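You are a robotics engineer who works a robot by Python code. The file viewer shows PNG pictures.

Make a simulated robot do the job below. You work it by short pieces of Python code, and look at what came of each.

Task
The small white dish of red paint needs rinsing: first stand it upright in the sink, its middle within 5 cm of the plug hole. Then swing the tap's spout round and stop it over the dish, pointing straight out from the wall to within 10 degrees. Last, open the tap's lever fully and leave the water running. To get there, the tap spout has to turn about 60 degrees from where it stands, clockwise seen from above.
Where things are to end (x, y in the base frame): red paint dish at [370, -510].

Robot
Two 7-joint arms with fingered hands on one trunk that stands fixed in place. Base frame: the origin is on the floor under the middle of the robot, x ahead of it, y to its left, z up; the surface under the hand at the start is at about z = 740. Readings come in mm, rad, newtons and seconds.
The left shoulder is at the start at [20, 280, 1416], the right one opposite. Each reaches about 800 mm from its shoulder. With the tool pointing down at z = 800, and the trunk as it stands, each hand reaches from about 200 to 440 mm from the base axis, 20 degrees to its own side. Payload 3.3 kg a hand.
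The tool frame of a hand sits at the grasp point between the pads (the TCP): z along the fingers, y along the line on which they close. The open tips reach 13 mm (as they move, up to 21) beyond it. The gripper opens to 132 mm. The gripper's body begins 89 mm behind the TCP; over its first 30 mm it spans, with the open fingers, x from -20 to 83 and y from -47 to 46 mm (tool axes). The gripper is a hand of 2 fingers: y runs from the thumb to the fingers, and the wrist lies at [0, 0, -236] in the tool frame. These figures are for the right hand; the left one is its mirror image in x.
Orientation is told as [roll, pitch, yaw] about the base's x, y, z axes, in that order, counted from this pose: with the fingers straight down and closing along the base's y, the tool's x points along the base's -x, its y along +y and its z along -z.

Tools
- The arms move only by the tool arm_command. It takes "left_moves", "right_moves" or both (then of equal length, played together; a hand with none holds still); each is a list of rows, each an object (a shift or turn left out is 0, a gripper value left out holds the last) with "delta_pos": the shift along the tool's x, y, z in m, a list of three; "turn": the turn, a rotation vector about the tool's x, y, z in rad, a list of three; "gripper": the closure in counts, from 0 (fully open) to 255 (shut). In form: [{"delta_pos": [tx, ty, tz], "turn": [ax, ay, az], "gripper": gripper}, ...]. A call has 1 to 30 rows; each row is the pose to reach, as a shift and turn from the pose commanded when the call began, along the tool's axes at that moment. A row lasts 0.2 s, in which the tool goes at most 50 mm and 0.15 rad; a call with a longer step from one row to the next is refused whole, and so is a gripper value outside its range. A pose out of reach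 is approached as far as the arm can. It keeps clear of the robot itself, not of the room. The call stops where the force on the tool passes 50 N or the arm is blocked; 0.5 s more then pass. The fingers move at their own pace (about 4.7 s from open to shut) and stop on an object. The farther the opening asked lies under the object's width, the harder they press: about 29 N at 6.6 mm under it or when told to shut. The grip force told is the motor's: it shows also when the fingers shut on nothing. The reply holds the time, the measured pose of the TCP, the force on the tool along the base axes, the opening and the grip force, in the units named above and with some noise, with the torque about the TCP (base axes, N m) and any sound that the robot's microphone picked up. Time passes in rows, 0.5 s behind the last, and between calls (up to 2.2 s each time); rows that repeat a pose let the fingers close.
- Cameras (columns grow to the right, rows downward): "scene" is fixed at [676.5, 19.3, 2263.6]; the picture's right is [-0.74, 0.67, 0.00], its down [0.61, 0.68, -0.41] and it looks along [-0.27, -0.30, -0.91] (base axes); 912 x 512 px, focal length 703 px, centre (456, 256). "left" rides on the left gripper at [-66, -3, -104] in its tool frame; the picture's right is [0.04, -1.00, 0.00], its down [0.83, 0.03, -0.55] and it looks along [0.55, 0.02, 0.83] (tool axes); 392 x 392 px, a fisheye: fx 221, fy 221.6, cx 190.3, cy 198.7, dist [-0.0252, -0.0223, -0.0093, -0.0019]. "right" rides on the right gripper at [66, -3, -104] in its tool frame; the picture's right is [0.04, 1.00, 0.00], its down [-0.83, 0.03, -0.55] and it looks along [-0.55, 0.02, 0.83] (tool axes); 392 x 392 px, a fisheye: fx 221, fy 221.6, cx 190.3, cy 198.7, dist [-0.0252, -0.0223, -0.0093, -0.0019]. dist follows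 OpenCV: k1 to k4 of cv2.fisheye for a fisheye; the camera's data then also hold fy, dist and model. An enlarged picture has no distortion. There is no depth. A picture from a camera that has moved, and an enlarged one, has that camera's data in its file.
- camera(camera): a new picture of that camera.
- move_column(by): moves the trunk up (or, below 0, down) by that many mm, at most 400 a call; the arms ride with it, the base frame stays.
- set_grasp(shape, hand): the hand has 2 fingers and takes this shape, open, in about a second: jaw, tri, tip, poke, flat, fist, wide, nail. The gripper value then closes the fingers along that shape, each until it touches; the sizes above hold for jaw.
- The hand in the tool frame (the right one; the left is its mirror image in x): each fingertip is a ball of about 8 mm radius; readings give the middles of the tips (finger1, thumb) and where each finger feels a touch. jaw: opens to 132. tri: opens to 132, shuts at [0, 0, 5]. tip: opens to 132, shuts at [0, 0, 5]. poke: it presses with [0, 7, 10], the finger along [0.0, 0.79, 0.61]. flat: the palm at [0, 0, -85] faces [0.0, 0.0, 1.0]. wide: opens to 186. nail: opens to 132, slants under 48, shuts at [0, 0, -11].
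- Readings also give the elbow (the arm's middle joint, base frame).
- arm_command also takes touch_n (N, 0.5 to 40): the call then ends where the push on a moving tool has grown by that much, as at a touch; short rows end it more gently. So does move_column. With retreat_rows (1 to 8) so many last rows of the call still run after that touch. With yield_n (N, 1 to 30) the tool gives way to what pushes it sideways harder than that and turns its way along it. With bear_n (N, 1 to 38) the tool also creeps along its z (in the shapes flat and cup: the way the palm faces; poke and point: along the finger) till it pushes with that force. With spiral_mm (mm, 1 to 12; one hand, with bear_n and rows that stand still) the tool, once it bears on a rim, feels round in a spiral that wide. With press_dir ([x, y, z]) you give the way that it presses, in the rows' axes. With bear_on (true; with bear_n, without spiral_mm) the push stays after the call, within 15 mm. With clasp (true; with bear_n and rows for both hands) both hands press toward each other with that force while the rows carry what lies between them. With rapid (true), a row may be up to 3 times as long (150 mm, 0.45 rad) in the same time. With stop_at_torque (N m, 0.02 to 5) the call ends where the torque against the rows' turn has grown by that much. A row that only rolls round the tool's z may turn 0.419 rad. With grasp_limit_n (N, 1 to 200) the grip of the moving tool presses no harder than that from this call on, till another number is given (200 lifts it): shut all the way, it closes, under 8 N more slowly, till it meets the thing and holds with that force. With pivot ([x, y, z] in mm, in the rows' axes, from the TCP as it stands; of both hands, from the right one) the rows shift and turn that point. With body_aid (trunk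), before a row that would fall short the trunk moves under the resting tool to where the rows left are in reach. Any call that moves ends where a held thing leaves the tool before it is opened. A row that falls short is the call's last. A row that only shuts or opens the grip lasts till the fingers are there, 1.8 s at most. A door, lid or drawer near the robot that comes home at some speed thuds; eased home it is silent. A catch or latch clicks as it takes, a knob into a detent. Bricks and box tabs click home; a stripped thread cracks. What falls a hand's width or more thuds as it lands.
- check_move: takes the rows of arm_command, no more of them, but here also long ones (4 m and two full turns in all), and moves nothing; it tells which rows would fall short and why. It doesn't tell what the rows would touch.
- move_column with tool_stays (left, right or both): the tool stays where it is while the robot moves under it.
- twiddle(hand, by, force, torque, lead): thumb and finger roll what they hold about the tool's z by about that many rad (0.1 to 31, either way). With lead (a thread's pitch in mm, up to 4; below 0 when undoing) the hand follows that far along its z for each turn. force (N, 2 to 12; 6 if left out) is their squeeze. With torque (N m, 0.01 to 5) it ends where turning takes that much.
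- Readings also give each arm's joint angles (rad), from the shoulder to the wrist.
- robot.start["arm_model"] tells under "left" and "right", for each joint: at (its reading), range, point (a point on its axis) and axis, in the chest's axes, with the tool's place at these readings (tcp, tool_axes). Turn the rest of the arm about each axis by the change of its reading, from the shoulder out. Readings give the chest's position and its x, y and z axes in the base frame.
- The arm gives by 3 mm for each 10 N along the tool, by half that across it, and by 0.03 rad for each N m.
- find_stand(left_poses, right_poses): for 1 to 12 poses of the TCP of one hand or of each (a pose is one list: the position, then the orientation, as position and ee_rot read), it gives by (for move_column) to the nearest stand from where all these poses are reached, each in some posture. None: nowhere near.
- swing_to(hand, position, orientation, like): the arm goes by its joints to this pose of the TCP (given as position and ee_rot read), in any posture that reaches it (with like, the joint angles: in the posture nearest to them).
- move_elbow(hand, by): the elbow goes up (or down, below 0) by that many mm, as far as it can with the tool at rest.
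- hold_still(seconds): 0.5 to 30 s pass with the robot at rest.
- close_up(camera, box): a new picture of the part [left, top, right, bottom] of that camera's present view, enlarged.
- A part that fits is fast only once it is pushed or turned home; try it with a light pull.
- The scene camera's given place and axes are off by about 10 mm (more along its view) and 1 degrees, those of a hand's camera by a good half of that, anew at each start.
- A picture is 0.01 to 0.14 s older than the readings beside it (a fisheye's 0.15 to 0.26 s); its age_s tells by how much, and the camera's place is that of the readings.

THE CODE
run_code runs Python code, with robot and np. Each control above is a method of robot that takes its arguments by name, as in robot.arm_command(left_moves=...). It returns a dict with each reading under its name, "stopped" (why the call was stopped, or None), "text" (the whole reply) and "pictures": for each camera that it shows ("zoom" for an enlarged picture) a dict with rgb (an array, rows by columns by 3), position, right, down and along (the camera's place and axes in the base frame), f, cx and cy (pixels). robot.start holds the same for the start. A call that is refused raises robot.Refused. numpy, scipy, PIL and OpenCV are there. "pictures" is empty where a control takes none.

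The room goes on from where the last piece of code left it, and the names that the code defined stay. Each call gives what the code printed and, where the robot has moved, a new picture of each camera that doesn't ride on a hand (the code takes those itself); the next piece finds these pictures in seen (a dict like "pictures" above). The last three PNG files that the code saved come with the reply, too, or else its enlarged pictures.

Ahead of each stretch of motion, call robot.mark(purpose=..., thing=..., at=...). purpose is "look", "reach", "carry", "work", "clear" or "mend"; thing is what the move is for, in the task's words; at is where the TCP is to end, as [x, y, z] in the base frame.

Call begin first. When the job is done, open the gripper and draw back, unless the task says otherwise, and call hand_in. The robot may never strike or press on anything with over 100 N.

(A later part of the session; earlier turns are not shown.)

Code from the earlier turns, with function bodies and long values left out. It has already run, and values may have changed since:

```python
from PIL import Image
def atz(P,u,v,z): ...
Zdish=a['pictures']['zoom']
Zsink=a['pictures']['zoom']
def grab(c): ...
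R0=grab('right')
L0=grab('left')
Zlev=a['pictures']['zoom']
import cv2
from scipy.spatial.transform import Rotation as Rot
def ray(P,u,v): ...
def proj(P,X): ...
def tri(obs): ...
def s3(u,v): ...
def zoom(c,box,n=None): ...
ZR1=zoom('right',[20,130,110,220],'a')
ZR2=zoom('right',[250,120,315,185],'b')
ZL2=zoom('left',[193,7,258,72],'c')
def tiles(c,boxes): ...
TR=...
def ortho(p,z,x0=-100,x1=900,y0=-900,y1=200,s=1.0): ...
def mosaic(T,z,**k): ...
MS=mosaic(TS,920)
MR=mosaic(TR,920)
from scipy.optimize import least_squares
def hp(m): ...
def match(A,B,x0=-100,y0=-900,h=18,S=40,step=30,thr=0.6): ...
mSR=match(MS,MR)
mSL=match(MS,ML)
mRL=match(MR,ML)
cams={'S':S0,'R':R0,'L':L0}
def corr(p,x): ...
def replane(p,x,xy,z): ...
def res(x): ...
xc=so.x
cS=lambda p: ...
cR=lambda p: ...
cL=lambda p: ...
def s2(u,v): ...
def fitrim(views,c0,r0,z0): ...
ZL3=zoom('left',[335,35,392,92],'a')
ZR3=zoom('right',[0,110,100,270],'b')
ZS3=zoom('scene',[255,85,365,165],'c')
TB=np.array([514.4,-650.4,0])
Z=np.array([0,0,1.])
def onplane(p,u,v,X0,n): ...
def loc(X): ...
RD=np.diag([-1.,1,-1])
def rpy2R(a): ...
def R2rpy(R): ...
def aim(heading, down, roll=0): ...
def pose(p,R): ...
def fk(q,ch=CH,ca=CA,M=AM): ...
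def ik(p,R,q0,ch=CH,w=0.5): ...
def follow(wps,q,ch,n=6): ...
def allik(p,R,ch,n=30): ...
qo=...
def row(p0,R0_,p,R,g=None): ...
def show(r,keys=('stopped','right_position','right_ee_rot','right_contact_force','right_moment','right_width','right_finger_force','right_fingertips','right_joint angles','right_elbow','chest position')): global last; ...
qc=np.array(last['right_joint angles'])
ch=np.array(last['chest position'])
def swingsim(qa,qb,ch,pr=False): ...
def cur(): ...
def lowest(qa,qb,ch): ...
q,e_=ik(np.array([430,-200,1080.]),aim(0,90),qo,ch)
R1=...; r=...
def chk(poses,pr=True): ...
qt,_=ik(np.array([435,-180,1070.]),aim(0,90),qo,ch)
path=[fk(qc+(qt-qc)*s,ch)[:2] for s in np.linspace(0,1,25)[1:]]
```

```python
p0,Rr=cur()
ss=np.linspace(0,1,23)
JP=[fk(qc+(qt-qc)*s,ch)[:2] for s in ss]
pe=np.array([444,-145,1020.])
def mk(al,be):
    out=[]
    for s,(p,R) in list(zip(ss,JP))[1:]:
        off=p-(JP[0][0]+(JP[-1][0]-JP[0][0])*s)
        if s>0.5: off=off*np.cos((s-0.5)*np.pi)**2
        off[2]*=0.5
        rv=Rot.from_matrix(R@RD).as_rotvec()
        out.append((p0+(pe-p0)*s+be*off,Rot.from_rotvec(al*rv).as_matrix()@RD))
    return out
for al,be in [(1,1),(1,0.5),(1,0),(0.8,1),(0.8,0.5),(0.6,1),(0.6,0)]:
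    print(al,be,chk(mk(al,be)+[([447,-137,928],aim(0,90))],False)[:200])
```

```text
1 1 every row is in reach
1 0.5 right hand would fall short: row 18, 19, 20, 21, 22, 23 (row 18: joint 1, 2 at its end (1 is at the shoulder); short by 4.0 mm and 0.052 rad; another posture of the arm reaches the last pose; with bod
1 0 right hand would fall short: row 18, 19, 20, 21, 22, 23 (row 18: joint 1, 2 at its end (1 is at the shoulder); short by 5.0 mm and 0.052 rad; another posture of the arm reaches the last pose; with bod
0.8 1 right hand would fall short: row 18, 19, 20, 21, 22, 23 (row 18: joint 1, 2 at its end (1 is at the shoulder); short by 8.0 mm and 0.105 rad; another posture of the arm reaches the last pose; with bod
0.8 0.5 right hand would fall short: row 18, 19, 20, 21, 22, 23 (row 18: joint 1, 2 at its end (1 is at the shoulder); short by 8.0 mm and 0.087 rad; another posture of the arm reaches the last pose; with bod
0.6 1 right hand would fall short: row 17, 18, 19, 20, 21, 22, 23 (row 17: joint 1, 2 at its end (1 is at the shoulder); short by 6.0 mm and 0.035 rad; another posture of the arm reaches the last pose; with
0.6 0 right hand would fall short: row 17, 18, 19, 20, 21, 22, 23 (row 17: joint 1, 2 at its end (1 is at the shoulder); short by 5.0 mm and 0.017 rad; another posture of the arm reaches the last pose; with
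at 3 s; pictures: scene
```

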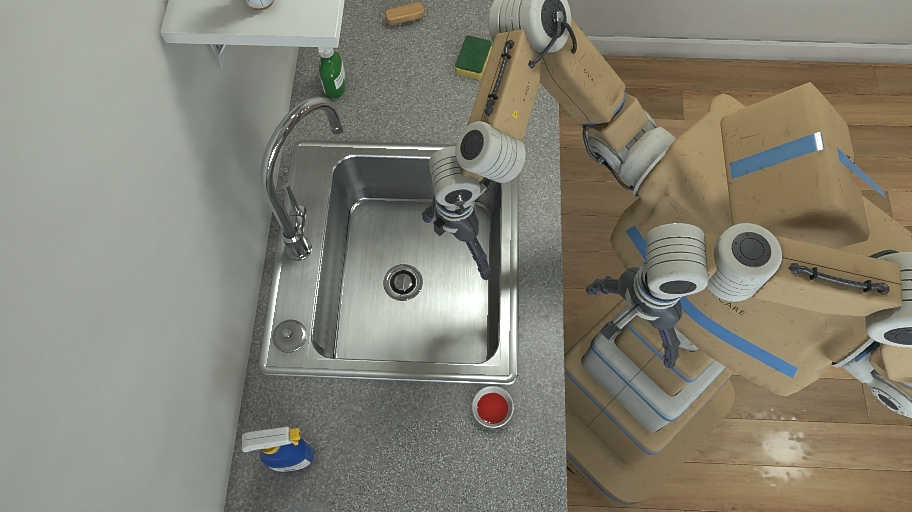

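```python
def spoutpts(hd):
    e=np.array([np.cos(np.radians(hd)),np.sin(np.radians(hd)),0])
    a=[TB+Z*z for z in range(915,1163,10)]+[TB+e*(95-95*np.cos(t))+Z*(1163+95*np.sin(t)) for t in np.linspace(0,np.pi,30)]+[TB+190*e+Z*z for z in range(1110,1163,5)]
    return np.array(a)
def resample(fn,dp=42,dr=0.135,n=400,ease=False):
    S=np.linspace(0,1,n);PP=[fn(s) for s in S]
    c=np.r_[0,np.cumsum([max(np.linalg.norm(b[0]-a[0])/dp,Rot.from_matrix(a[1].T@b[1]).magnitude()/dr) for a,b in zip(PP,PP[1:])])]
    if ease:
        k=int(np.ceil(c[-1]*1.5));t=np.linspace(0,1,k+1)[1:];t=t*t*(3-2*t)
    else:
        k=int(np.ceil(c[-1]));t=np.linspace(0,1,k+1)[1:]
    return [fn(s) for s in np.interp(t*c[-1],c,S)]
sm=lambda t:(lambda t:t*t*(3-2*t))(np.clip(t,0,1))
pe=np.array([444,-143,1005.])
def f1(s):
    p,R,_=fk(qc+(qt-qc)*s,ch)
    p=p+(p0-JP[0][0])*(1-sm(s/0.3))
    w=sm((s-0.5)/0.35)
    pm=fk(qc+(qt-qc)*0.5,ch)[0];t=np.clip((s-0.5)/0.5,0,1)
    pl=pm+(pe-pm)*np.array([1-(1-t)**1.5,1-(1-t)**2.5,t*t])
    return p*(1-w)+pl*w,R
path=resample(f1);print(len(path))
chk(path+[([447,-137,928],aim(0,90))])
SP=spoutpts(195.3);q=qc.copy()
for p,R in path:
    q,e_=ik(p,R,q,ch);pts=fk(q,ch)[2]
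    print(p.round(),q.round(2),round(e_,1),'spout',round(min(np.linalg.norm(SP-x,axis=1).min() for x in pts[4:])),'low',round(min((p+R@np.array(v))[2] for v in([0,83,13],[0,-83,13],[90,0,-95]))),'el',pts[3].round())
```

```text
22
every row is in reach
[ 337. -387. 1149.] [-0.23  2.46  0.37  1.94 -1.07  0.78  1.  ] 0.0 spout 303 low 1131 el [ 101. -456. 1466.]
[ 334. -410. 1154.] [-0.14  2.37  0.28  1.92 -1.08  0.77  1.01] 0.0 spout 276 low 1129 el [  79. -477. 1455.]
[ 330. -429. 1154.] [-0.04  2.28  0.19  1.9  -1.09  0.77  1.01] 0.0 spout 251 low 1122 el [  58. -497. 1438.]
[ 326. -444. 1149.] [ 0.06  2.19  0.08  1.88 -1.1   0.77  1.02] 0.0 spout 229 low 1110 el [  40. -516. 1418.]
[ 323. -453. 1140.] [ 0.18  2.09 -0.03  1.86 -1.1   0.77  1.03] 0.0 spout 208 low 1093 el [  26. -533. 1393.]
[ 323. -454. 1125.] [ 0.3   1.99 -0.16  1.84 -1.09  0.77  1.05] 0.0 spout 191 low 1071 el [  17. -547. 1364.]
[ 326. -445. 1107.] [ 0.42  1.89 -0.31  1.83 -1.05  0.78  1.08] 0.0 spout 175 low 1046 el [  14. -558. 1334.]
[ 335. -425. 1086.] [ 0.44  1.83 -0.44  1.82 -0.92  0.8   1.14] 0.0 spout 156 low 1020 el [  19. -564. 1314.]
[ 347. -391. 1067.] [ 0.29  1.73 -0.35  1.8  -0.84  0.82  1.19] 0.0 spout 151 low 998 el [  38. -568. 1288.]
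[ 359. -353. 1056.] [-0.26  1.77  0.02  1.81 -0.55  0.86  1.32] 0.0 spout 164 low 985 el [  66. -565. 1295.]
[ 369. -313. 1049.] [-0.69  1.84  0.35  1.8  -0.38  0.87  1.41] 0.0 spout 186 low 977 el [  99. -557. 1296.]
[ 376. -271. 1046.] [-0.91  1.96  0.49  1.79 -0.21  0.88  1.5 ] 0.0 spout 206 low 974 el [ 136. -543. 1303.]
[ 382. -230. 1045.] [-1.09  2.08  0.69  1.75 -0.23  0.89  1.52] 0.0 spout 236 low 974 el [ 172. -525. 1300.]
[ 390. -194. 1044.] [-1.09  2.28  0.63  1.67 -0.09  0.93  1.6 ] 0.0 spout 266 low 975 el [ 214. -488. 1319.]
[ 402. -174. 1041.] [-1.1   2.46  0.62  1.57 -0.07  0.99  1.62] 0.0 spout 291 low 975 el [ 243. -451. 1333.]
[ 415. -163. 1036.] [-1.1   2.52  0.74  1.54 -0.33  0.98  1.47] 12.2 spout 320 low 975 el [ 253. -434. 1339.]
[ 426. -156. 1031.] [-1.1   2.52  0.87  1.58 -0.59  0.87  1.34] 32.9 spout 345 low 976 el [ 253. -432. 1342.]
[ 433. -150. 1026.] [-1.1   2.52  0.97  1.64 -0.76  0.75  1.28] 49.7 spout 367 low 978 el [ 253. -431. 1345.]
[ 437. -146. 1021.] [-1.1   2.52  1.05  1.7  -0.88  0.62  1.25] 63.7 spout 385 low 981 el [ 253. -430. 1347.]
[ 440. -144. 1016.] [-1.1   2.52  1.1   1.77 -0.97  0.5   1.26] 76.4 spout 400 low 985 el [ 253. -429. 1348.]
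[ 443. -143. 1011.] [-1.1   2.52  1.14  1.84 -1.04  0.38  1.28] 88.6 spout 412 low 988 el [ 252. -429. 1349.]
[ 444. -143. 1005.] [-1.1   2.52  1.17  1.91 -1.1   0.26  1.32] 101.0 spout 422 low 992 el [ 252. -429. 1350.]
at 3 s; pictures: scene
```

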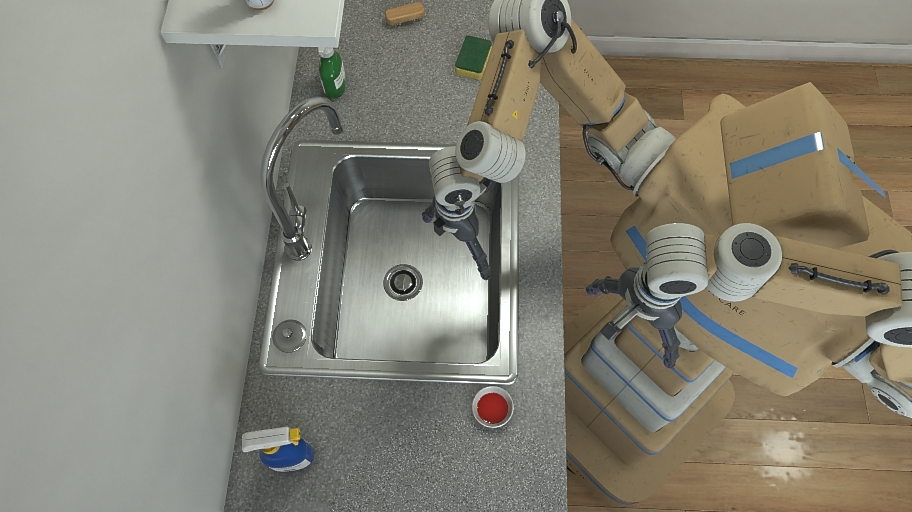

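```python
CMD=[np.array(last['right_position']),rpy2R(last['right_ee_rot'])]
def go(poses,g=None,**kw):
    global last
    rows=[row(CMD[0],CMD[1],p,R,(g[i] if isinstance(g,(list,np.ndarray)) else g)) for i,(p,R) in enumerate(poses)]
    r=robot.arm_command(right_moves=rows,**kw);show(r)
    pm,Rm=cur()
    if r['stopped'] or np.linalg.norm(pm-poses[-1][0])>4 or 'yield_n' in kw or 'bear_n' in kw: CMD[:]=[pm,Rm]
    else: CMD[:]=[np.array(poses[-1][0],float),poses[-1][1]]
    return r
r=go(path[:9],g=50)
if not r['stopped']:
    t=chk(path[9:]+[([447,-137,928],aim(0,90))])
    if t.startswith('every') and last['right_joint angles'][1]<1.55:
        r=go(path[9:],g=50)
        R1=grab('right');Image.fromarray(R1['rgb']).resize((784,784),Image.LANCZOS).save('a.png')
```

```text
clock: 5.6
right_position: [345.0, -389.4, 1069.6]
right_ee_rot: [0.849, 0.235, -0.576]
right_contact_force: [0.3, -0.4, -0.2]
right_moment: [-0.02, 0.03, 0.01]
right_width: 104.8
right_finger_force: 0.0
right_shape: jaw
right_fingertips: [[-0.2, 61.0, 5.6], [0.7, -61.5, 4.7]]
right_joint angles: [0.646, 1.658, -0.56, 1.824, -1.005, 0.768, 1.162]
right_elbow: [34.8, -573.4, 1269.4]
right joints allow a turn about the tool's z of: [1.745, -4.363]
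chest position: [5.5, -2.7, 1246.0]
every row is in reach
at 6 s; pictures: scene
```

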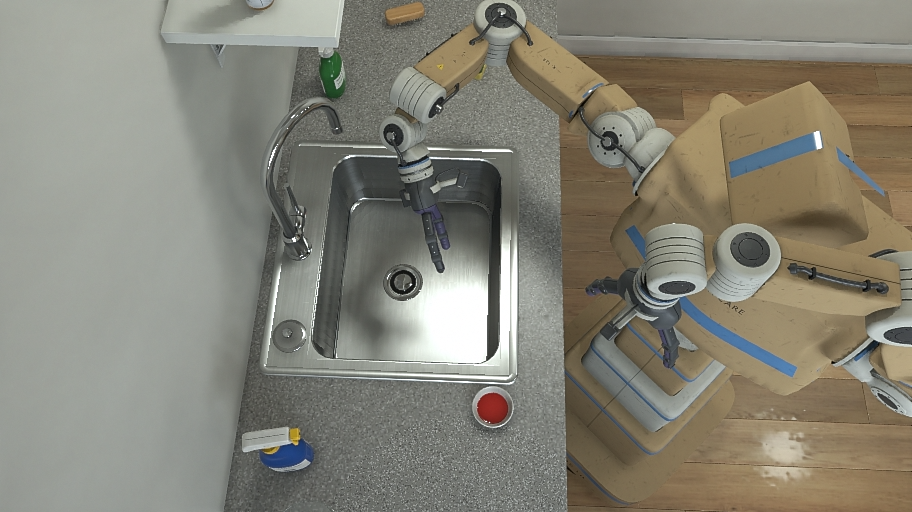

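```python
def zoomat(c,X,half,n=None,P_=None):
    P_=P_ or grab(c);u,v=proj(P_,X)[0];H,W=P_['rgb'].shape[:2]
    return zoom(c,[int(max(0,u-half)),int(max(0,v-half)),int(min(W,u+half)),int(min(H,v+half))],n)
Zmid=zoomat('right',[447,-137,925],45,'c');Zmid_pose=cur()
r=go(path[9:],g=50)
R1=grab('right');Image.fromarray(R1['rgb']).resize((784,784),Image.LANCZOS).save('a.png');R1pose=cur()
Zov=zoomat('right',[447,-137,925],70,'b',R1)
```

```text
clock: 8.5
right_position: [443.5, -140.9, 1006.6]
right_ee_rot: [-0.002, -0.001, -0.002]
right_contact_force: [-0.8, 0.4, -1.3]
right_moment: [0.03, 0.04, 0.02]
right_width: 104.8
right_finger_force: 0.0
right_shape: jaw
right_fingertips: [[-0.2, 61.0, 5.6], [0.7, -61.5, 4.7]]
right_joint angles: [1.99, 0.117, -2.021, 1.365, -1.262, 0.469, 1.234]
right_elbow: [297.0, -290.7, 1348.0]
right joints allow a turn about the tool's z of: [1.745, -4.538]
chest position: [6.2, 0.2, 1245.4]
at 9 s; pictures: scene, c.png, a.png, b.png
```

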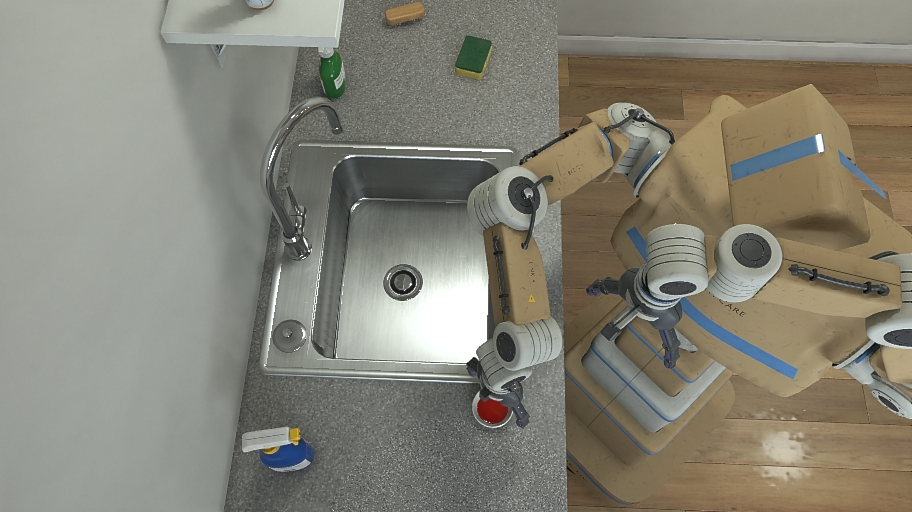

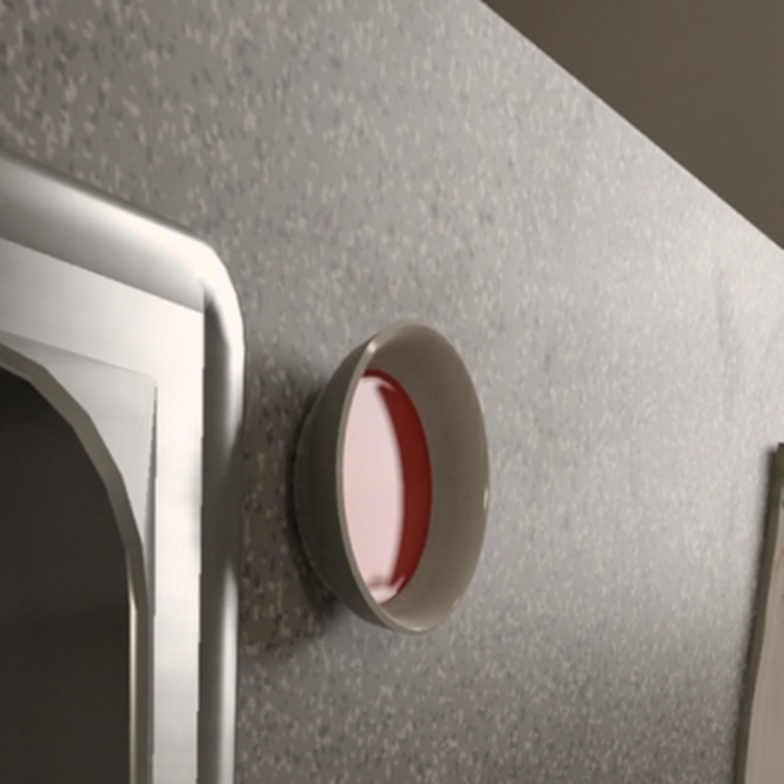

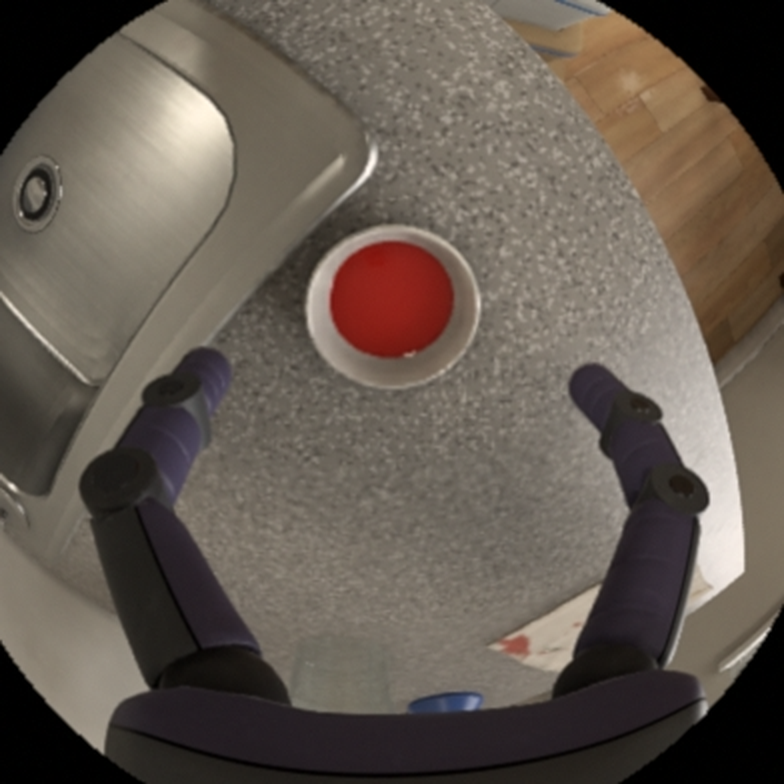

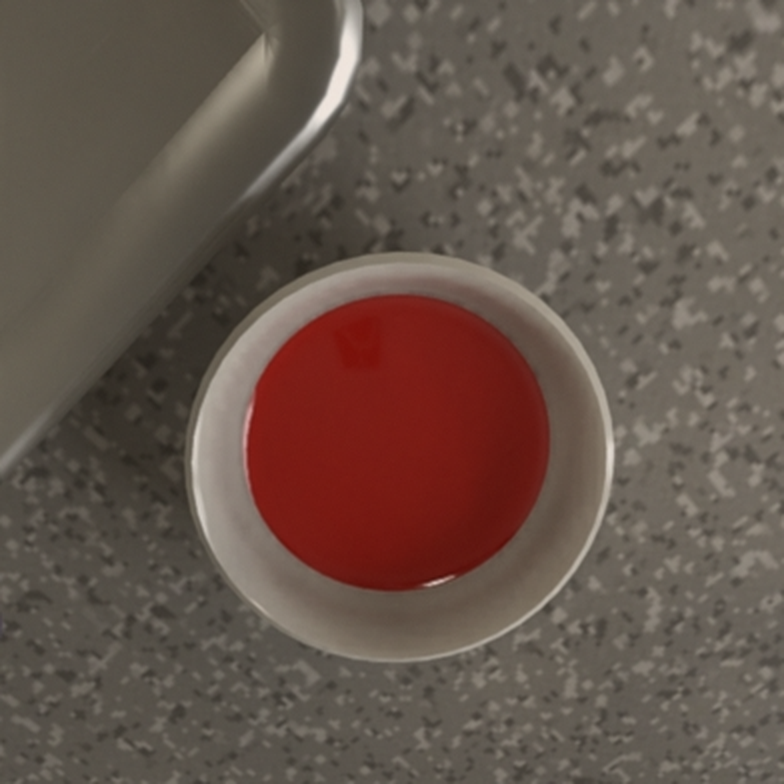

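```python
TR1=[Zov]+tiles('right',[[200,60,320,180],[130,180,260,310],[130,10,240,110]])
M1=mosaic(TR1,920)
m1R=match(M1,MR,step=15);m1S=match(M1,MS,step=15)
cams['1']=R1
def res2(x):
    X={'S':x[0:6],'R':x[6:12],'L':x[12:18],'1':x[6:12]+x[19:25]};z=x[18];r=[]
    for m,a,b in((mSR,'S','R'),(mSL,'S','L'),(mRL,'R','L'),(m1R,'1','R'),(m1S,'1','S')):
        r.append(((replane(cams[a],X[a],m[:,:2],z)-replane(cams[b],X[b],m[:,2:4],z))/0.5).ravel())
    r+= [x[0:3]/10,x[3:6]/0.012,x[6:9]/4,x[9:12]/0.007,x[12:15]/4,x[15:18]/0.007,x[19:22]/1.,x[22:25]/0.003]
    return np.concatenate(r)
so=least_squares(res2,np.r_[xc,np.zeros(6)],x_scale=[1,1,1,.001,.001,.001]*3+[1]+[1,1,1,.001,.001,.001]);x2=so.x
print(x2[:18].reshape(3,6),x2[18],x2[19:],np.sqrt((so.fun[:-24]**2).mean()))
print(np.sqrt(np.diag(np.linalg.inv(so.jac.T@so.jac))))
V=[corr(Zdish,x2[:6]),corr(ZR2,x2[6:12]),corr(ZL2,x2[12:18]),corr(Zov,x2[6:12]+x2[19:25])]
c=tri([(V[0],458,252),(V[1],*s2(331,445)),(V[2],*s2(336,459))])[0]
rim=fitrim(V,c[:2],38.8,c[2]+.5)
# fingertips as a check on the mount
p,R=R1pose
for i,t in enumerate(last['right_fingertips']):
    X=p+R@np.array(t);z=zoomat('right',X,30,None,R1);im=cv2.resize(z['rgb'],None,fx=2,fy=2,interpolation=cv2.INTER_CUBIC)
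    for cam,col in((z,(255,0,0)),(corr(z,x2[6:12]),(0,255,0))):
        d=X-cam['position'];d/=np.linalg.norm(d);a=np.cross(d,[1,0,0]);a/=np.linalg.norm(a);b=np.cross(d,a)
        for uv in proj(cam,np.array([X+8.5*(a*np.cos(k)+b*np.sin(k)) for k in np.linspace(0,6.28,40)]+[X])): cv2.circle(im,(int(uv[0]*2+1),int(uv[1]*2+1)),2,col,-1)
    Image.fromarray(im).save('ab'[i]+'.png')
```

```text
186 186
138 110
[[-1.3358  5.4847 -2.3379  0.0011 -0.0108 -0.0006]
 [-1.197  -6.6022 -2.623  -0.0064  0.0068  0.002 ]
 [ 1.4107  5.7247  2.9971  0.0091  0.0096  0.0052]] 902.0728774225333 [1.4531 1.4205 2.2651 0.0267 0.019  0.0055] 0.24059850443199238
[3.0217 3.0424 3.2864 0.0007 0.0007 0.003  2.7812 2.7671 2.744  0.0004 0.0003 0.003  2.7587 2.7467 2.7243 0.0004 0.0004 0.003  3.1571 0.7157 0.6515 0.7641
 0.0006 0.0004 0.0003]
[ 448.3992 -135.5778  926.1176   39.404 ] 0.09877520414292817
at 9 s; pictures: a.png, b.png
```

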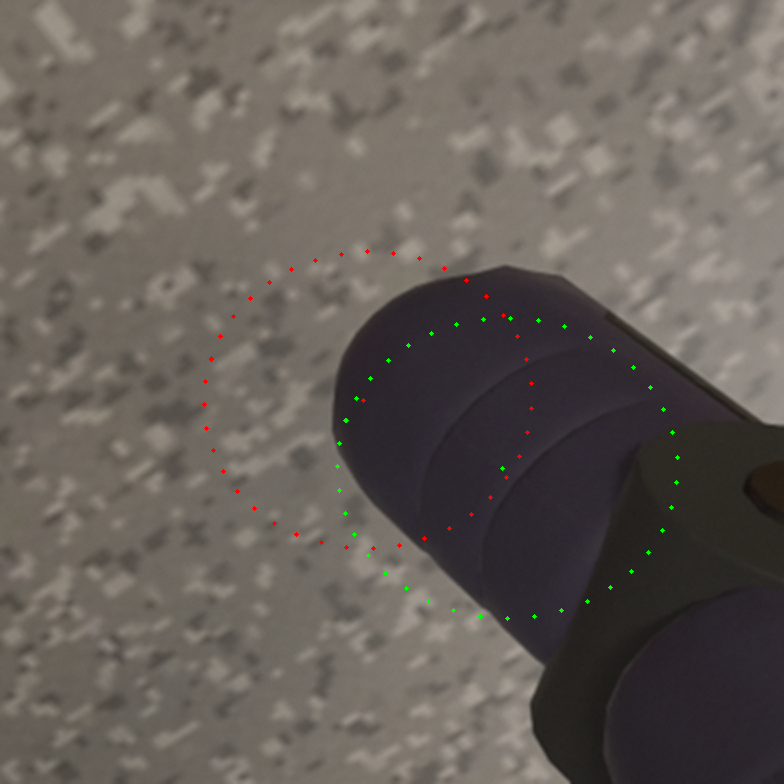

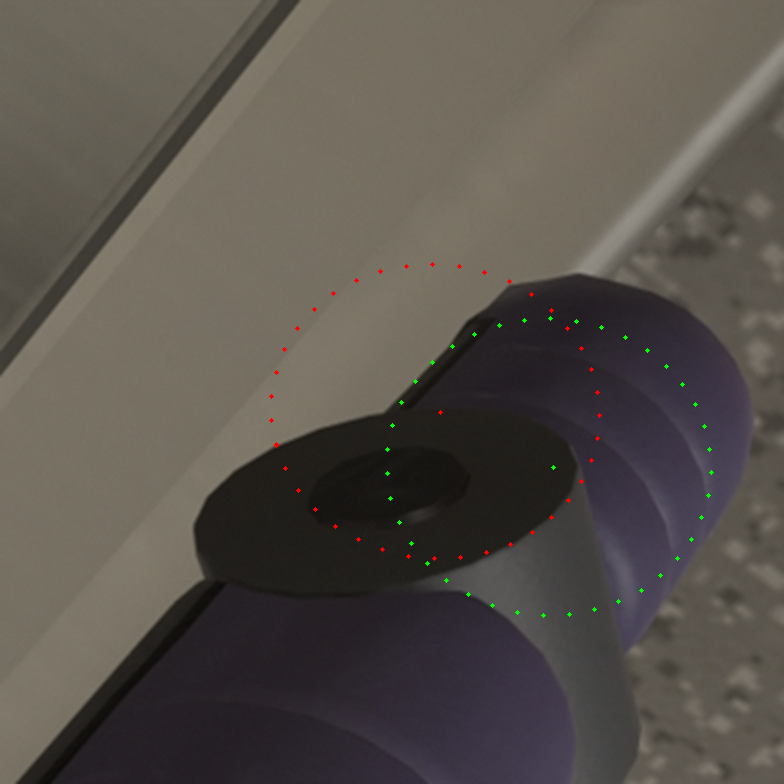

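```python
p,R=R1pose;ft=np.array(last['right_fingertips'])
# fingertip rays in the (reported) camera pose
FT=[]
for t,uv in zip(ft,[(485,420),(583,428)]):
    X=p+R@t;z=zoomat('right',X,30,None,R1);FT.append((z,s2(*uv),X))
print(R.T@(R1['position']-p),R.T@R1['along'])
r=robot.hold_still(seconds=0.5);show(r)
R1=grab('right');R1pose=cur();p,R=R1pose;print(R.T@(R1['position']-p),R.T@R1['along'])
Zov=zoomat('right',[447,-137,925],70,None,R1)
TR1=[Zov]+tiles('right',[[200,60,320,180],[130,180,260,310],[130,10,240,110]])
M1=mosaic(TR1,920)
m1R=match(M1,MR,step=15);m1S=match(M1,MS,step=15);cams['1']=R1
def res3(x):
    r=[res2(x)]
    for z,uv,X in FT:
        o,d=ray(corr(z,x[6:12]),*uv);r.append(np.cross(d,X-o)/1.2)
    return np.concatenate(r)
so=least_squares(res3,np.r_[xc,np.zeros(6)],x_scale=[1,1,1,.001,.001,.001]*3+[1]+[1,1,1,.001,.001,.001]);x2=so.x
print(x2[:18].reshape(3,6),x2[18],x2[19:],np.sqrt((so.fun[:-30]**2).mean()),so.fun[-6:])
V=[corr(Zdish,x2[:6]),corr(ZR2,x2[6:12]),corr(ZL2,x2[12:18]),corr(Zov,x2[6:12]+x2[19:25])]
c=tri([(V[0],458,252),(V[1],*s2(331,445)),(V[2],*s2(336,459))])[0]
rim=fitrim(V,c[:2],39.2,c[2]+.5)
xc=x2[:19].copy();ZC=xc[18]
print('drain',tri([(cS(Zsink),443.5,297),(cR(R0),*s3(433,306)),(cL(L0),*s3(926,221))]))
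print('ring',tri([(cS(ZS3),621,251),(cR(ZR3),*s2(183,150))]))
print('lever tip',tri([(cS(Zlev),385,54),(cR(ZR1),*s2(256,453)),(cL(ZL3),*s2(724,488))]))
print('lever root',tri([(cS(Zlev),434,183),(cR(ZR1),*s2(428,363)),(cL(ZL3),*s2(512,538))]))
print('red dot',tri([(cS(Zlev),488,208),(cR(ZR1),*s2(468,328))]))
print('base',tri([(cS(Zlev),451,396),(cR(ZR1),*s2(619,392)),(cL(ZL3),*s2(408,488))]))
print('collar',tri([(cS(Zlev),405,305),(cL(ZL3),*s2(541,436))]))
```

```text
[  65.8928   -2.0393 -103.6621] [-0.5522  0.0212  0.8334]
clock: 9.0
right_position: [443.4, -141.2, 1006.5]
right_ee_rot: [-0.001, -0.001, -0.001]
right_contact_force: [-0.2, -0.6, -0.9]
right_mean force: [-0.08, 0.04, -0.24]
right_moment: [0.0, -0.02, -0.01]
right_width: 104.8
right_finger_force: 0.1
right_shape: jaw
right_fingertips: [[-0.2, 61.0, 5.6], [0.7, -61.5, 4.7]]
right_joint angles: [1.99, 0.119, -2.019, 1.365, -1.264, 0.469, 1.232]
right_elbow: [297.4, -289.1, 1349.1]
chest position: [7.6, -1.6, 1245.2]
[  64.8927   -2.6698 -104.7623] [-0.5514  0.0239  0.8339]
188 188
143 115
[[-1.8106 -1.611  -7.7005  0.0012 -0.011  -0.0085]
 [-0.6026 -6.1445  0.5783 -0.0065  0.0064 -0.006 ]
 [ 3.7579  2.1472  4.7537  0.0091  0.0093 -0.0027]] 910.6587019307252 [-0.526   1.6677  1.3071 -0.002  -0.0022 -0.0011] 0.2144896716571775 [ 0.0173  0.0095  0.0165 -0.3859 -0.326  -0.0726]
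[ 449.178  -139.0518  934.4675   38.9853] 0.09565794986143672
drain (array([ 368.8, -512.7,  730.3]), [1.6, 0.9, 2.1])
ring (array([ 330. , -704.4, 1131.9]), [0.1, 0.1])
lever tip (array([ 467.2, -700.7, 1069.3]), [0.5, 0.5, 0.6])
lever root (array([ 471.9, -698.6,  974.7]), [1.2, 1.2, 1.3])
red dot (array([ 461.2, -683.4,  964. ]), [0.2, 0.2])
base (array([ 513.9, -655.4,  914.9]), [0.5, 1.7, 1.9])
collar (array([ 514.3, -654.8,  994.8]), [1.1, 1.1])
at 9 s; pictures: scene, 122_zoom.png, 123_zoom.png, 124_zoom.png
```

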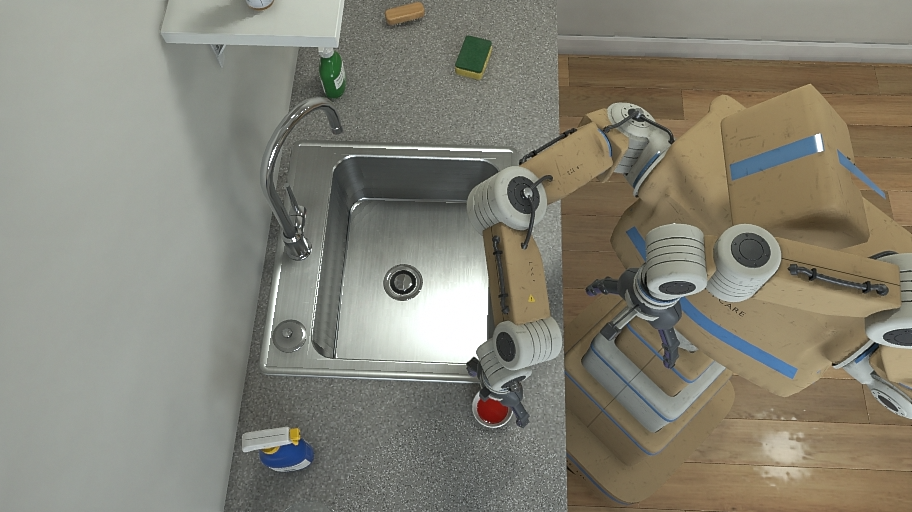

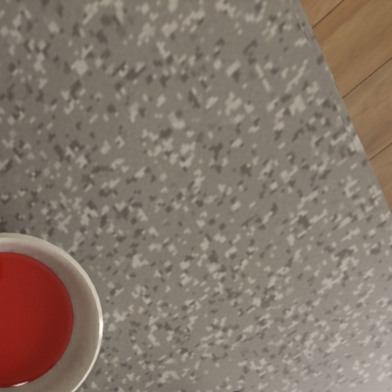

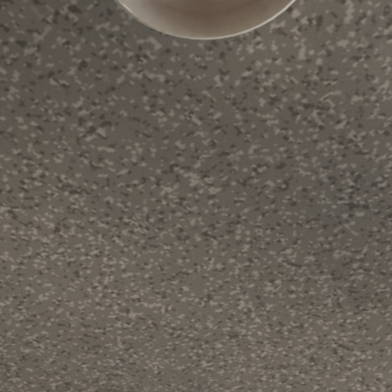

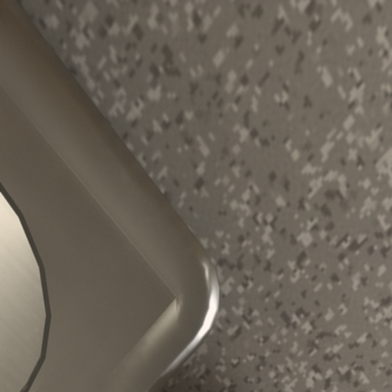

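```python
TB=np.array([514.1,-655.0,0]);aw=np.radians(44.95)
U=np.array([np.cos(aw),np.sin(aw),0]);N=np.array([-np.sin(aw),np.cos(aw),0])
# mount correction of the right camera, in tool axes
Rs=rpy2R(robot.start['right_ee_rot']);MT=Rs.T@xc[6:9];MRv=Rs.T@xc[9:12]
def cH(p,R=None):
    R=cur()[1] if R is None else R
    return corr(p,np.r_[R@MT,R@MRv])
CMD[:]=[np.array([443.45,-141.05,1006.55]),aim(0,90)]
G=np.array([448.8,-140,928.]);pa=CMD[0].copy()
def f2(s): return np.r_[(pa+(G-pa)*sm(s*1.6))[:2],pa[2]+(G[2]-pa[2])*s],aim(0,90)
robot.mark(purpose='reach',thing='small white dish of red paint',at=G.tolist())
r=go(resample(f2,dp=22,ease=True),g=66)
if not r['stopped'] and abs(r['right_contact_force'][2])<4:
    r=go([(G,aim(0,90))],g=150,grasp_limit_n=8)
R2=grab('right');Image.fromarray(R2['rgb']).resize((784,784),Image.LANCZOS).save('a.png')
```

```text
clock: 10.7
right_position: [449.7, -140.5, 927.8]
right_ee_rot: [-0.001, 0.0, -0.002]
right_contact_force: [0.2, 0.7, 0.3]
right_moment: [-0.01, 0.02, 0.02]
right_width: 95.2
right_finger_force: 0.0
right_shape: jaw
right_fingertips: [[0.6, 56.2, 4.9], [0.1, -57.2, 5.5]]
right_joint angles: [1.81, 0.093, -2.072, 1.292, -1.166, 0.342, 1.215]
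right_elbow: [312.1, -287.7, 1298.6]
right joints allow a turn about the tool's z of: [1.92, -4.538]
chest position: [7.8, -1.7, 1245.2]
clock: 12.2
right_position: [449.7, -140.0, 928.5]
right_ee_rot: [-0.001, 0.0, -0.001]
right_contact_force: [0.8, 0.8, -0.2]
right_mean force: [0.15, 0.22, -0.2]
right_moment: [0.0, -0.01, -0.01]
right_width: 62.9
right_finger_force: 7.3
right_shape: jaw
right_fingertips: [[0.2, 36.0, 4.7], [0.1, -44.4, 3.9]]
right_touch: [[0.0, 31.4, 3.7], [0.1, -39.9, -6.6]]
right_joint angles: [1.81, 0.093, -2.072, 1.292, -1.166, 0.342, 1.216]
right_elbow: [310.7, -287.0, 1299.1]
right joints allow a turn about the tool's z of: [1.92, -4.538]
chest position: [7.9, -1.7, 1245.2]
at 12 s; pictures: scene, a.png
```

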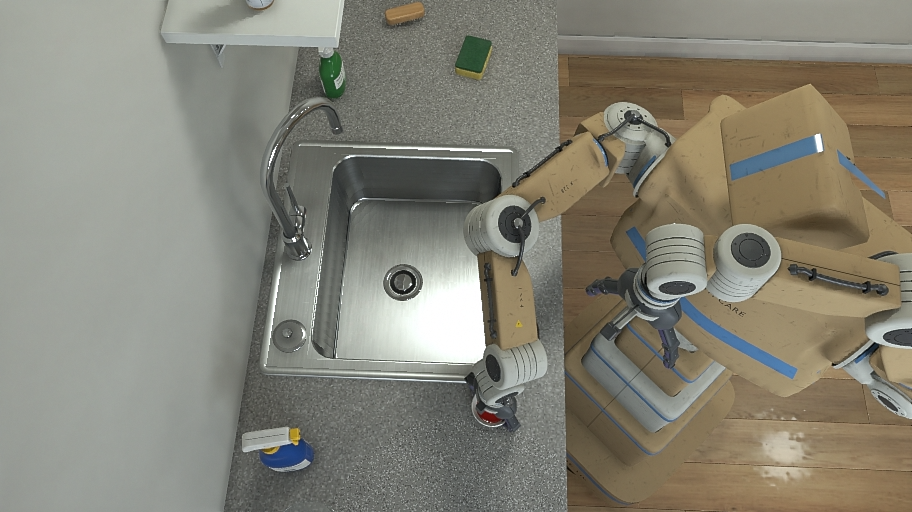

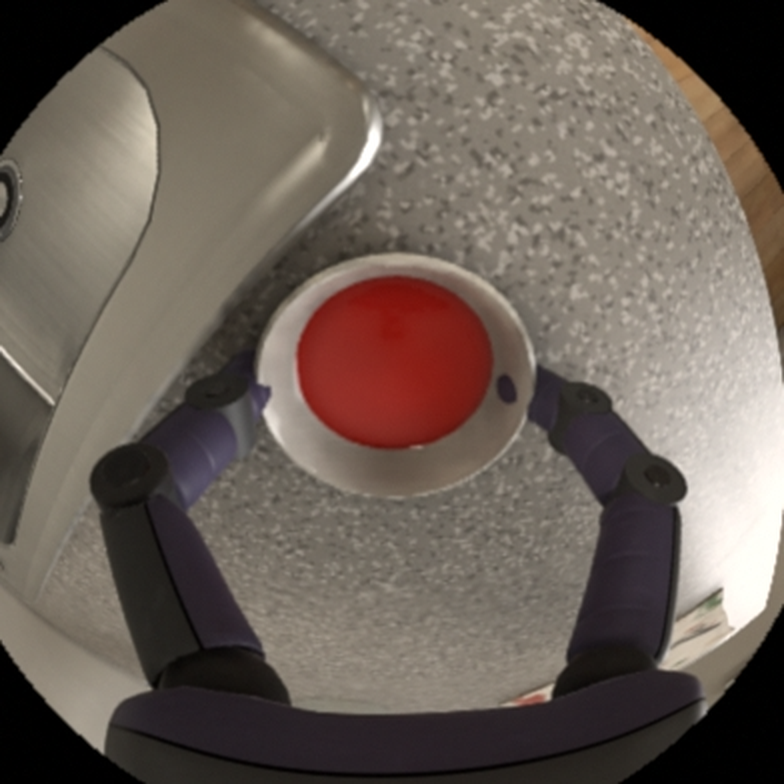

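```python
DR=np.array([368.8,-512.7,731])
zs=zoomat('scene',DR,42,'a');zl=zoomat('left',DR,30,'b')
Image.fromarray(TR[-1]['rgb']).resize((784,784),Image.LANCZOS).save('c.png')
from scipy.interpolate import PchipInterpolator
def spline(wps):
    P_=np.array([w[0] for w in wps],float);A_=np.array([w[1] for w in wps],float)
    c=np.r_[0,np.cumsum(np.sqrt(np.linalg.norm(np.diff(P_,axis=0),axis=1)**2+(3*np.linalg.norm(np.diff(A_,axis=0),axis=1))**2))];c/=c[-1]
    fp=PchipInterpolator(c,P_);fa=PchipInterpolator(c,A_)
    return lambda s:(fp(s),aim(*fa(s)))
f3=spline([(G,(0,90,0)),(G+[-1,-3,30],(0,90,0)),([438,-200,978],(-3,90,0)),([415,-310,962],(-9,90,0)),([384,-455,870],(-17,90,0)),([372,-512,790],(-20,90,0))])
carry=resample(f3,dp=25,ease=True);print(len(carry))
chk(carry[1::2]+[carry[-1],([372,-513,760],aim(-20,90)),([372,-513,745],aim(-20,90)),([372,-513,735],aim(-20,90))])
q=np.array(last['right_joint angles'])
for p,R in carry[2::3]+[carry[-1],(np.array([372,-513,745.]),aim(-20,90))]:
    q,e_=ik(p,R,q,ch);pts=fk(q,ch)[2];print(p.round(),loc(p),q.round(2),round(e_,1),'spout',round(min(np.linalg.norm(SP-x,axis=1).min() for x in pts[4:])))
```

```text
29
every row is in reach
[ 449. -141.  942.] [317.1 410.3 942.4] [ 1.82  0.1  -2.08  1.3  -1.17  0.37  1.21] 0.0 spout 514
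[ 445. -161.  971.] [299.4 398.4 970.6] [ 1.91  0.17 -2.08  1.39 -1.19  0.4   1.23] 0.0 spout 494
[ 435. -217.  977.] [253.3 366.1 977.5] [ 1.95  0.35 -2.09  1.54 -1.2   0.37  1.23] 0.0 spout 441
[ 421. -284.  968.] [196.2 328.8 967.9] [ 1.96  0.55 -2.12  1.65 -1.21  0.3   1.19] 0.0 spout 379
[ 406. -353.  946.] [136.9 290.3 945.9] [ 1.92  0.75 -2.14  1.67 -1.22  0.22  1.09] 0.0 spout 317
[ 393. -413.  907.] [ 85.1 256.7 906.7] [ 1.82  0.9  -2.14  1.61 -1.19  0.14  0.95] 0.0 spout 266
[ 383. -462.  863.] [ 43.7 229.8 863.4] [ 1.72  0.98 -2.17  1.49 -1.09  0.12  0.82] 0.0 spout 230
[ 376. -493.  823.] [ 16.8 212.3 822.7] [ 1.57  0.99 -2.15  1.34 -1.    0.12  0.72] 0.0 spout 210
[ 373. -509.  796.] [  3.1 203.3 795.8] [ 1.48  0.98 -2.14  1.24 -0.94  0.15  0.67] 0.0 spout 200
[ 372. -512.  790.] [  0.5 201.6 790. ] [ 1.46  0.97 -2.14  1.21 -0.92  0.15  0.66] 0.0 spout 199
[ 372. -513.  745.] [ -0.2 200.9 745. ] [ 1.3   0.89 -2.12  1.05 -0.82  0.19  0.64] 0.0 spout 198
at 12 s; pictures: scene, a.png, b.png, c.png
```

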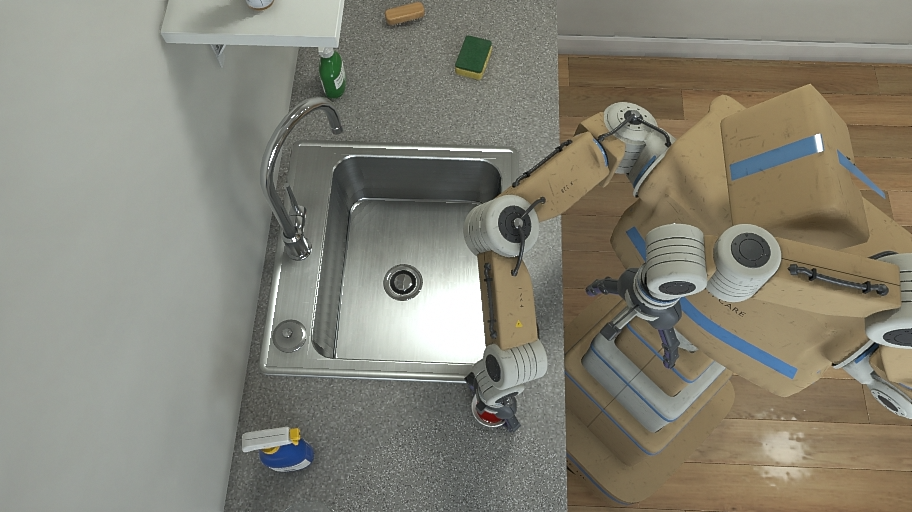

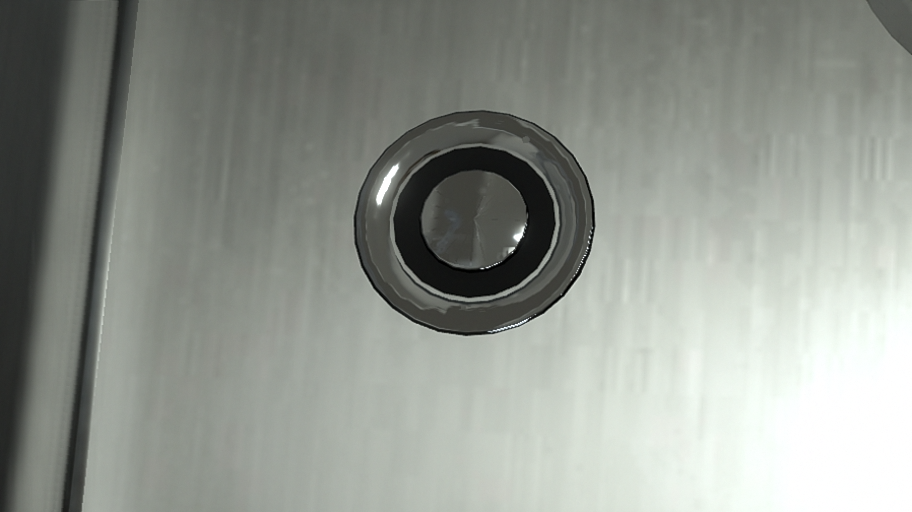

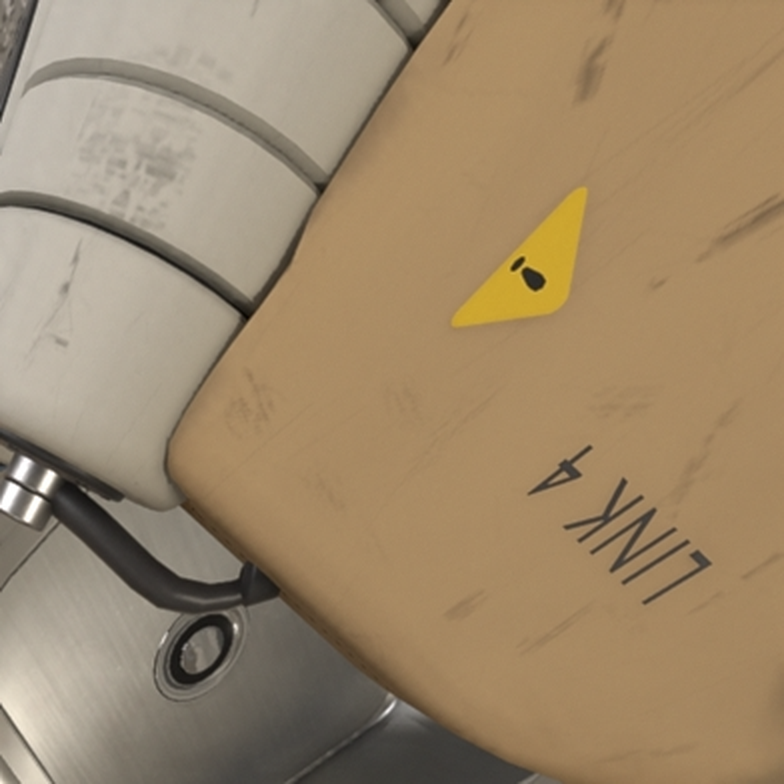

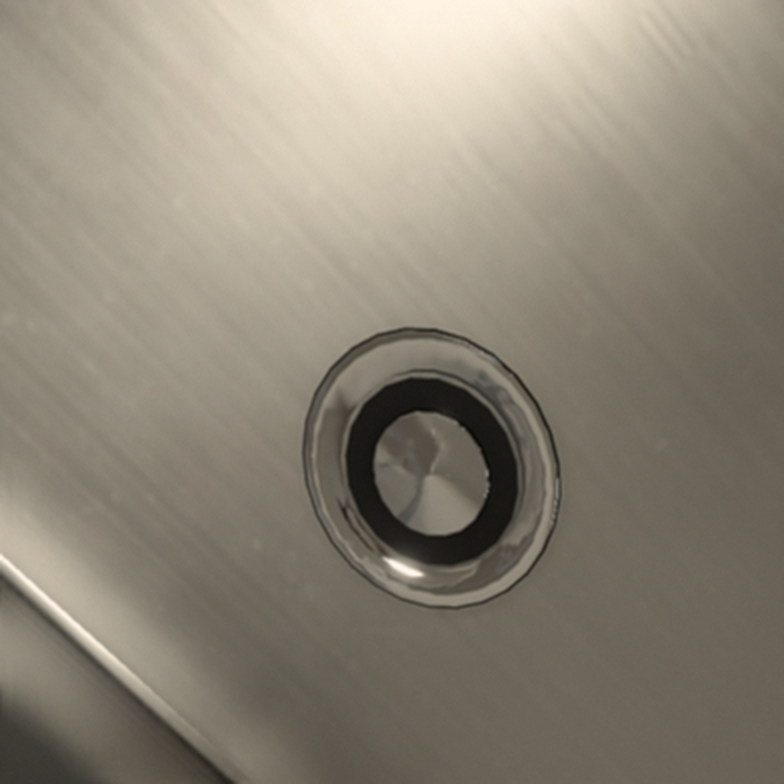

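```python
robot.mark(purpose='carry',thing='small white dish of red paint',at=[372,-513,752])
r=go(carry[:4])
R3=grab('right');Image.fromarray(np.hstack([R2['rgb'],R3['rgb']])).resize((1568,784),Image.LANCZOS).save('a.png')
```

```text
clock: 13.4
right_position: [449.4, -140.2, 954.3]
right_ee_rot: [0.002, 0.0, -0.002]
right_contact_force: [-0.3, 0.3, -0.4]
right_moment: [0.0, -0.03, -0.01]
right_width: 63.2
right_finger_force: 7.9
right_shape: jaw
right_fingertips: [[0.2, 36.0, 4.7], [0.1, -44.0, 4.8]]
right_touch: [[1.3, 31.0, 2.9], [0.8, -40.3, -5.6]]
right_joint angles: [1.864, 0.108, -2.044, 1.319, -1.206, 0.372, 1.218]
right_elbow: [307.8, -286.6, 1314.1]
right joints allow a turn about the tool's z of: [1.92, -4.538]
chest position: [7.7, -1.8, 1245.2]
at 13 s; pictures: scene, a.png
```

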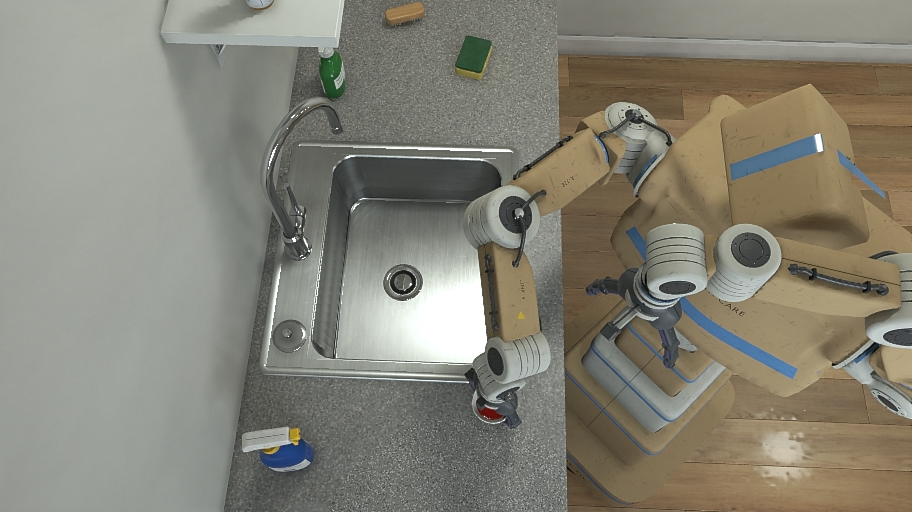

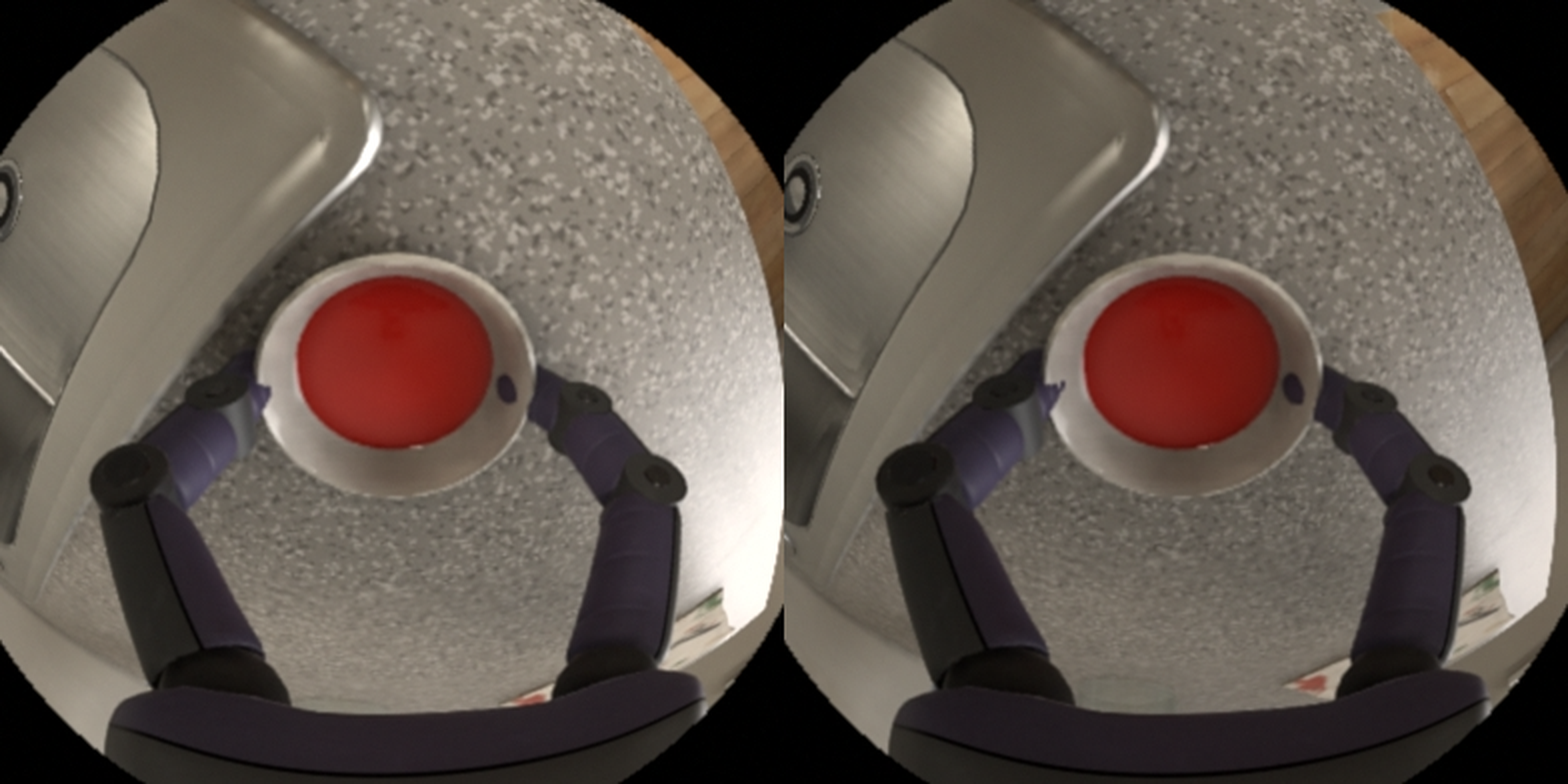

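```python
f3=spline([(CMD[0],(0,90,0)),([438,-200,978],(-3,90,0)),([415,-310,962],(-9,90,0)),([384,-455,870],(-17,90,0)),([373,-513,780],(-20,90,0))])
carry=resample(f3,dp=25,ease=True);print(len(carry))
r=go(carry+[carry[-1]])
R4=grab('right');Image.fromarray(R4['rgb']).resize((784,784),Image.LANCZOS).save('a.png')
Z4=zoomat('right',[370,-513,755],85,'b',R4)
```

```text
28
clock: 19.3
right_position: [373.8, -513.9, 781.4]
right_ee_rot: [-0.003, -0.001, -0.346]
right_contact_force: [-0.1, -0.2, 0.0]
right_moment: [0.01, 0.04, 0.0]
right_width: 63.2
right_finger_force: 8.2
right_shape: jaw
right_fingertips: [[0.2, 36.0, 4.7], [0.1, -44.0, 4.8]]
right_touch: [[0.0, 30.1, 3.1], [-0.1, -40.2, -6.2]]
right_joint angles: [1.477, 0.956, -2.187, 1.22, -0.88, 0.161, 0.688]
right_elbow: [204.8, -503.3, 1208.2]
right joints allow a turn about the tool's z of: [2.618, -3.84]
chest position: [6.4, -2.8, 1245.9]
at 19 s; pictures: scene, a.png, b.png
```

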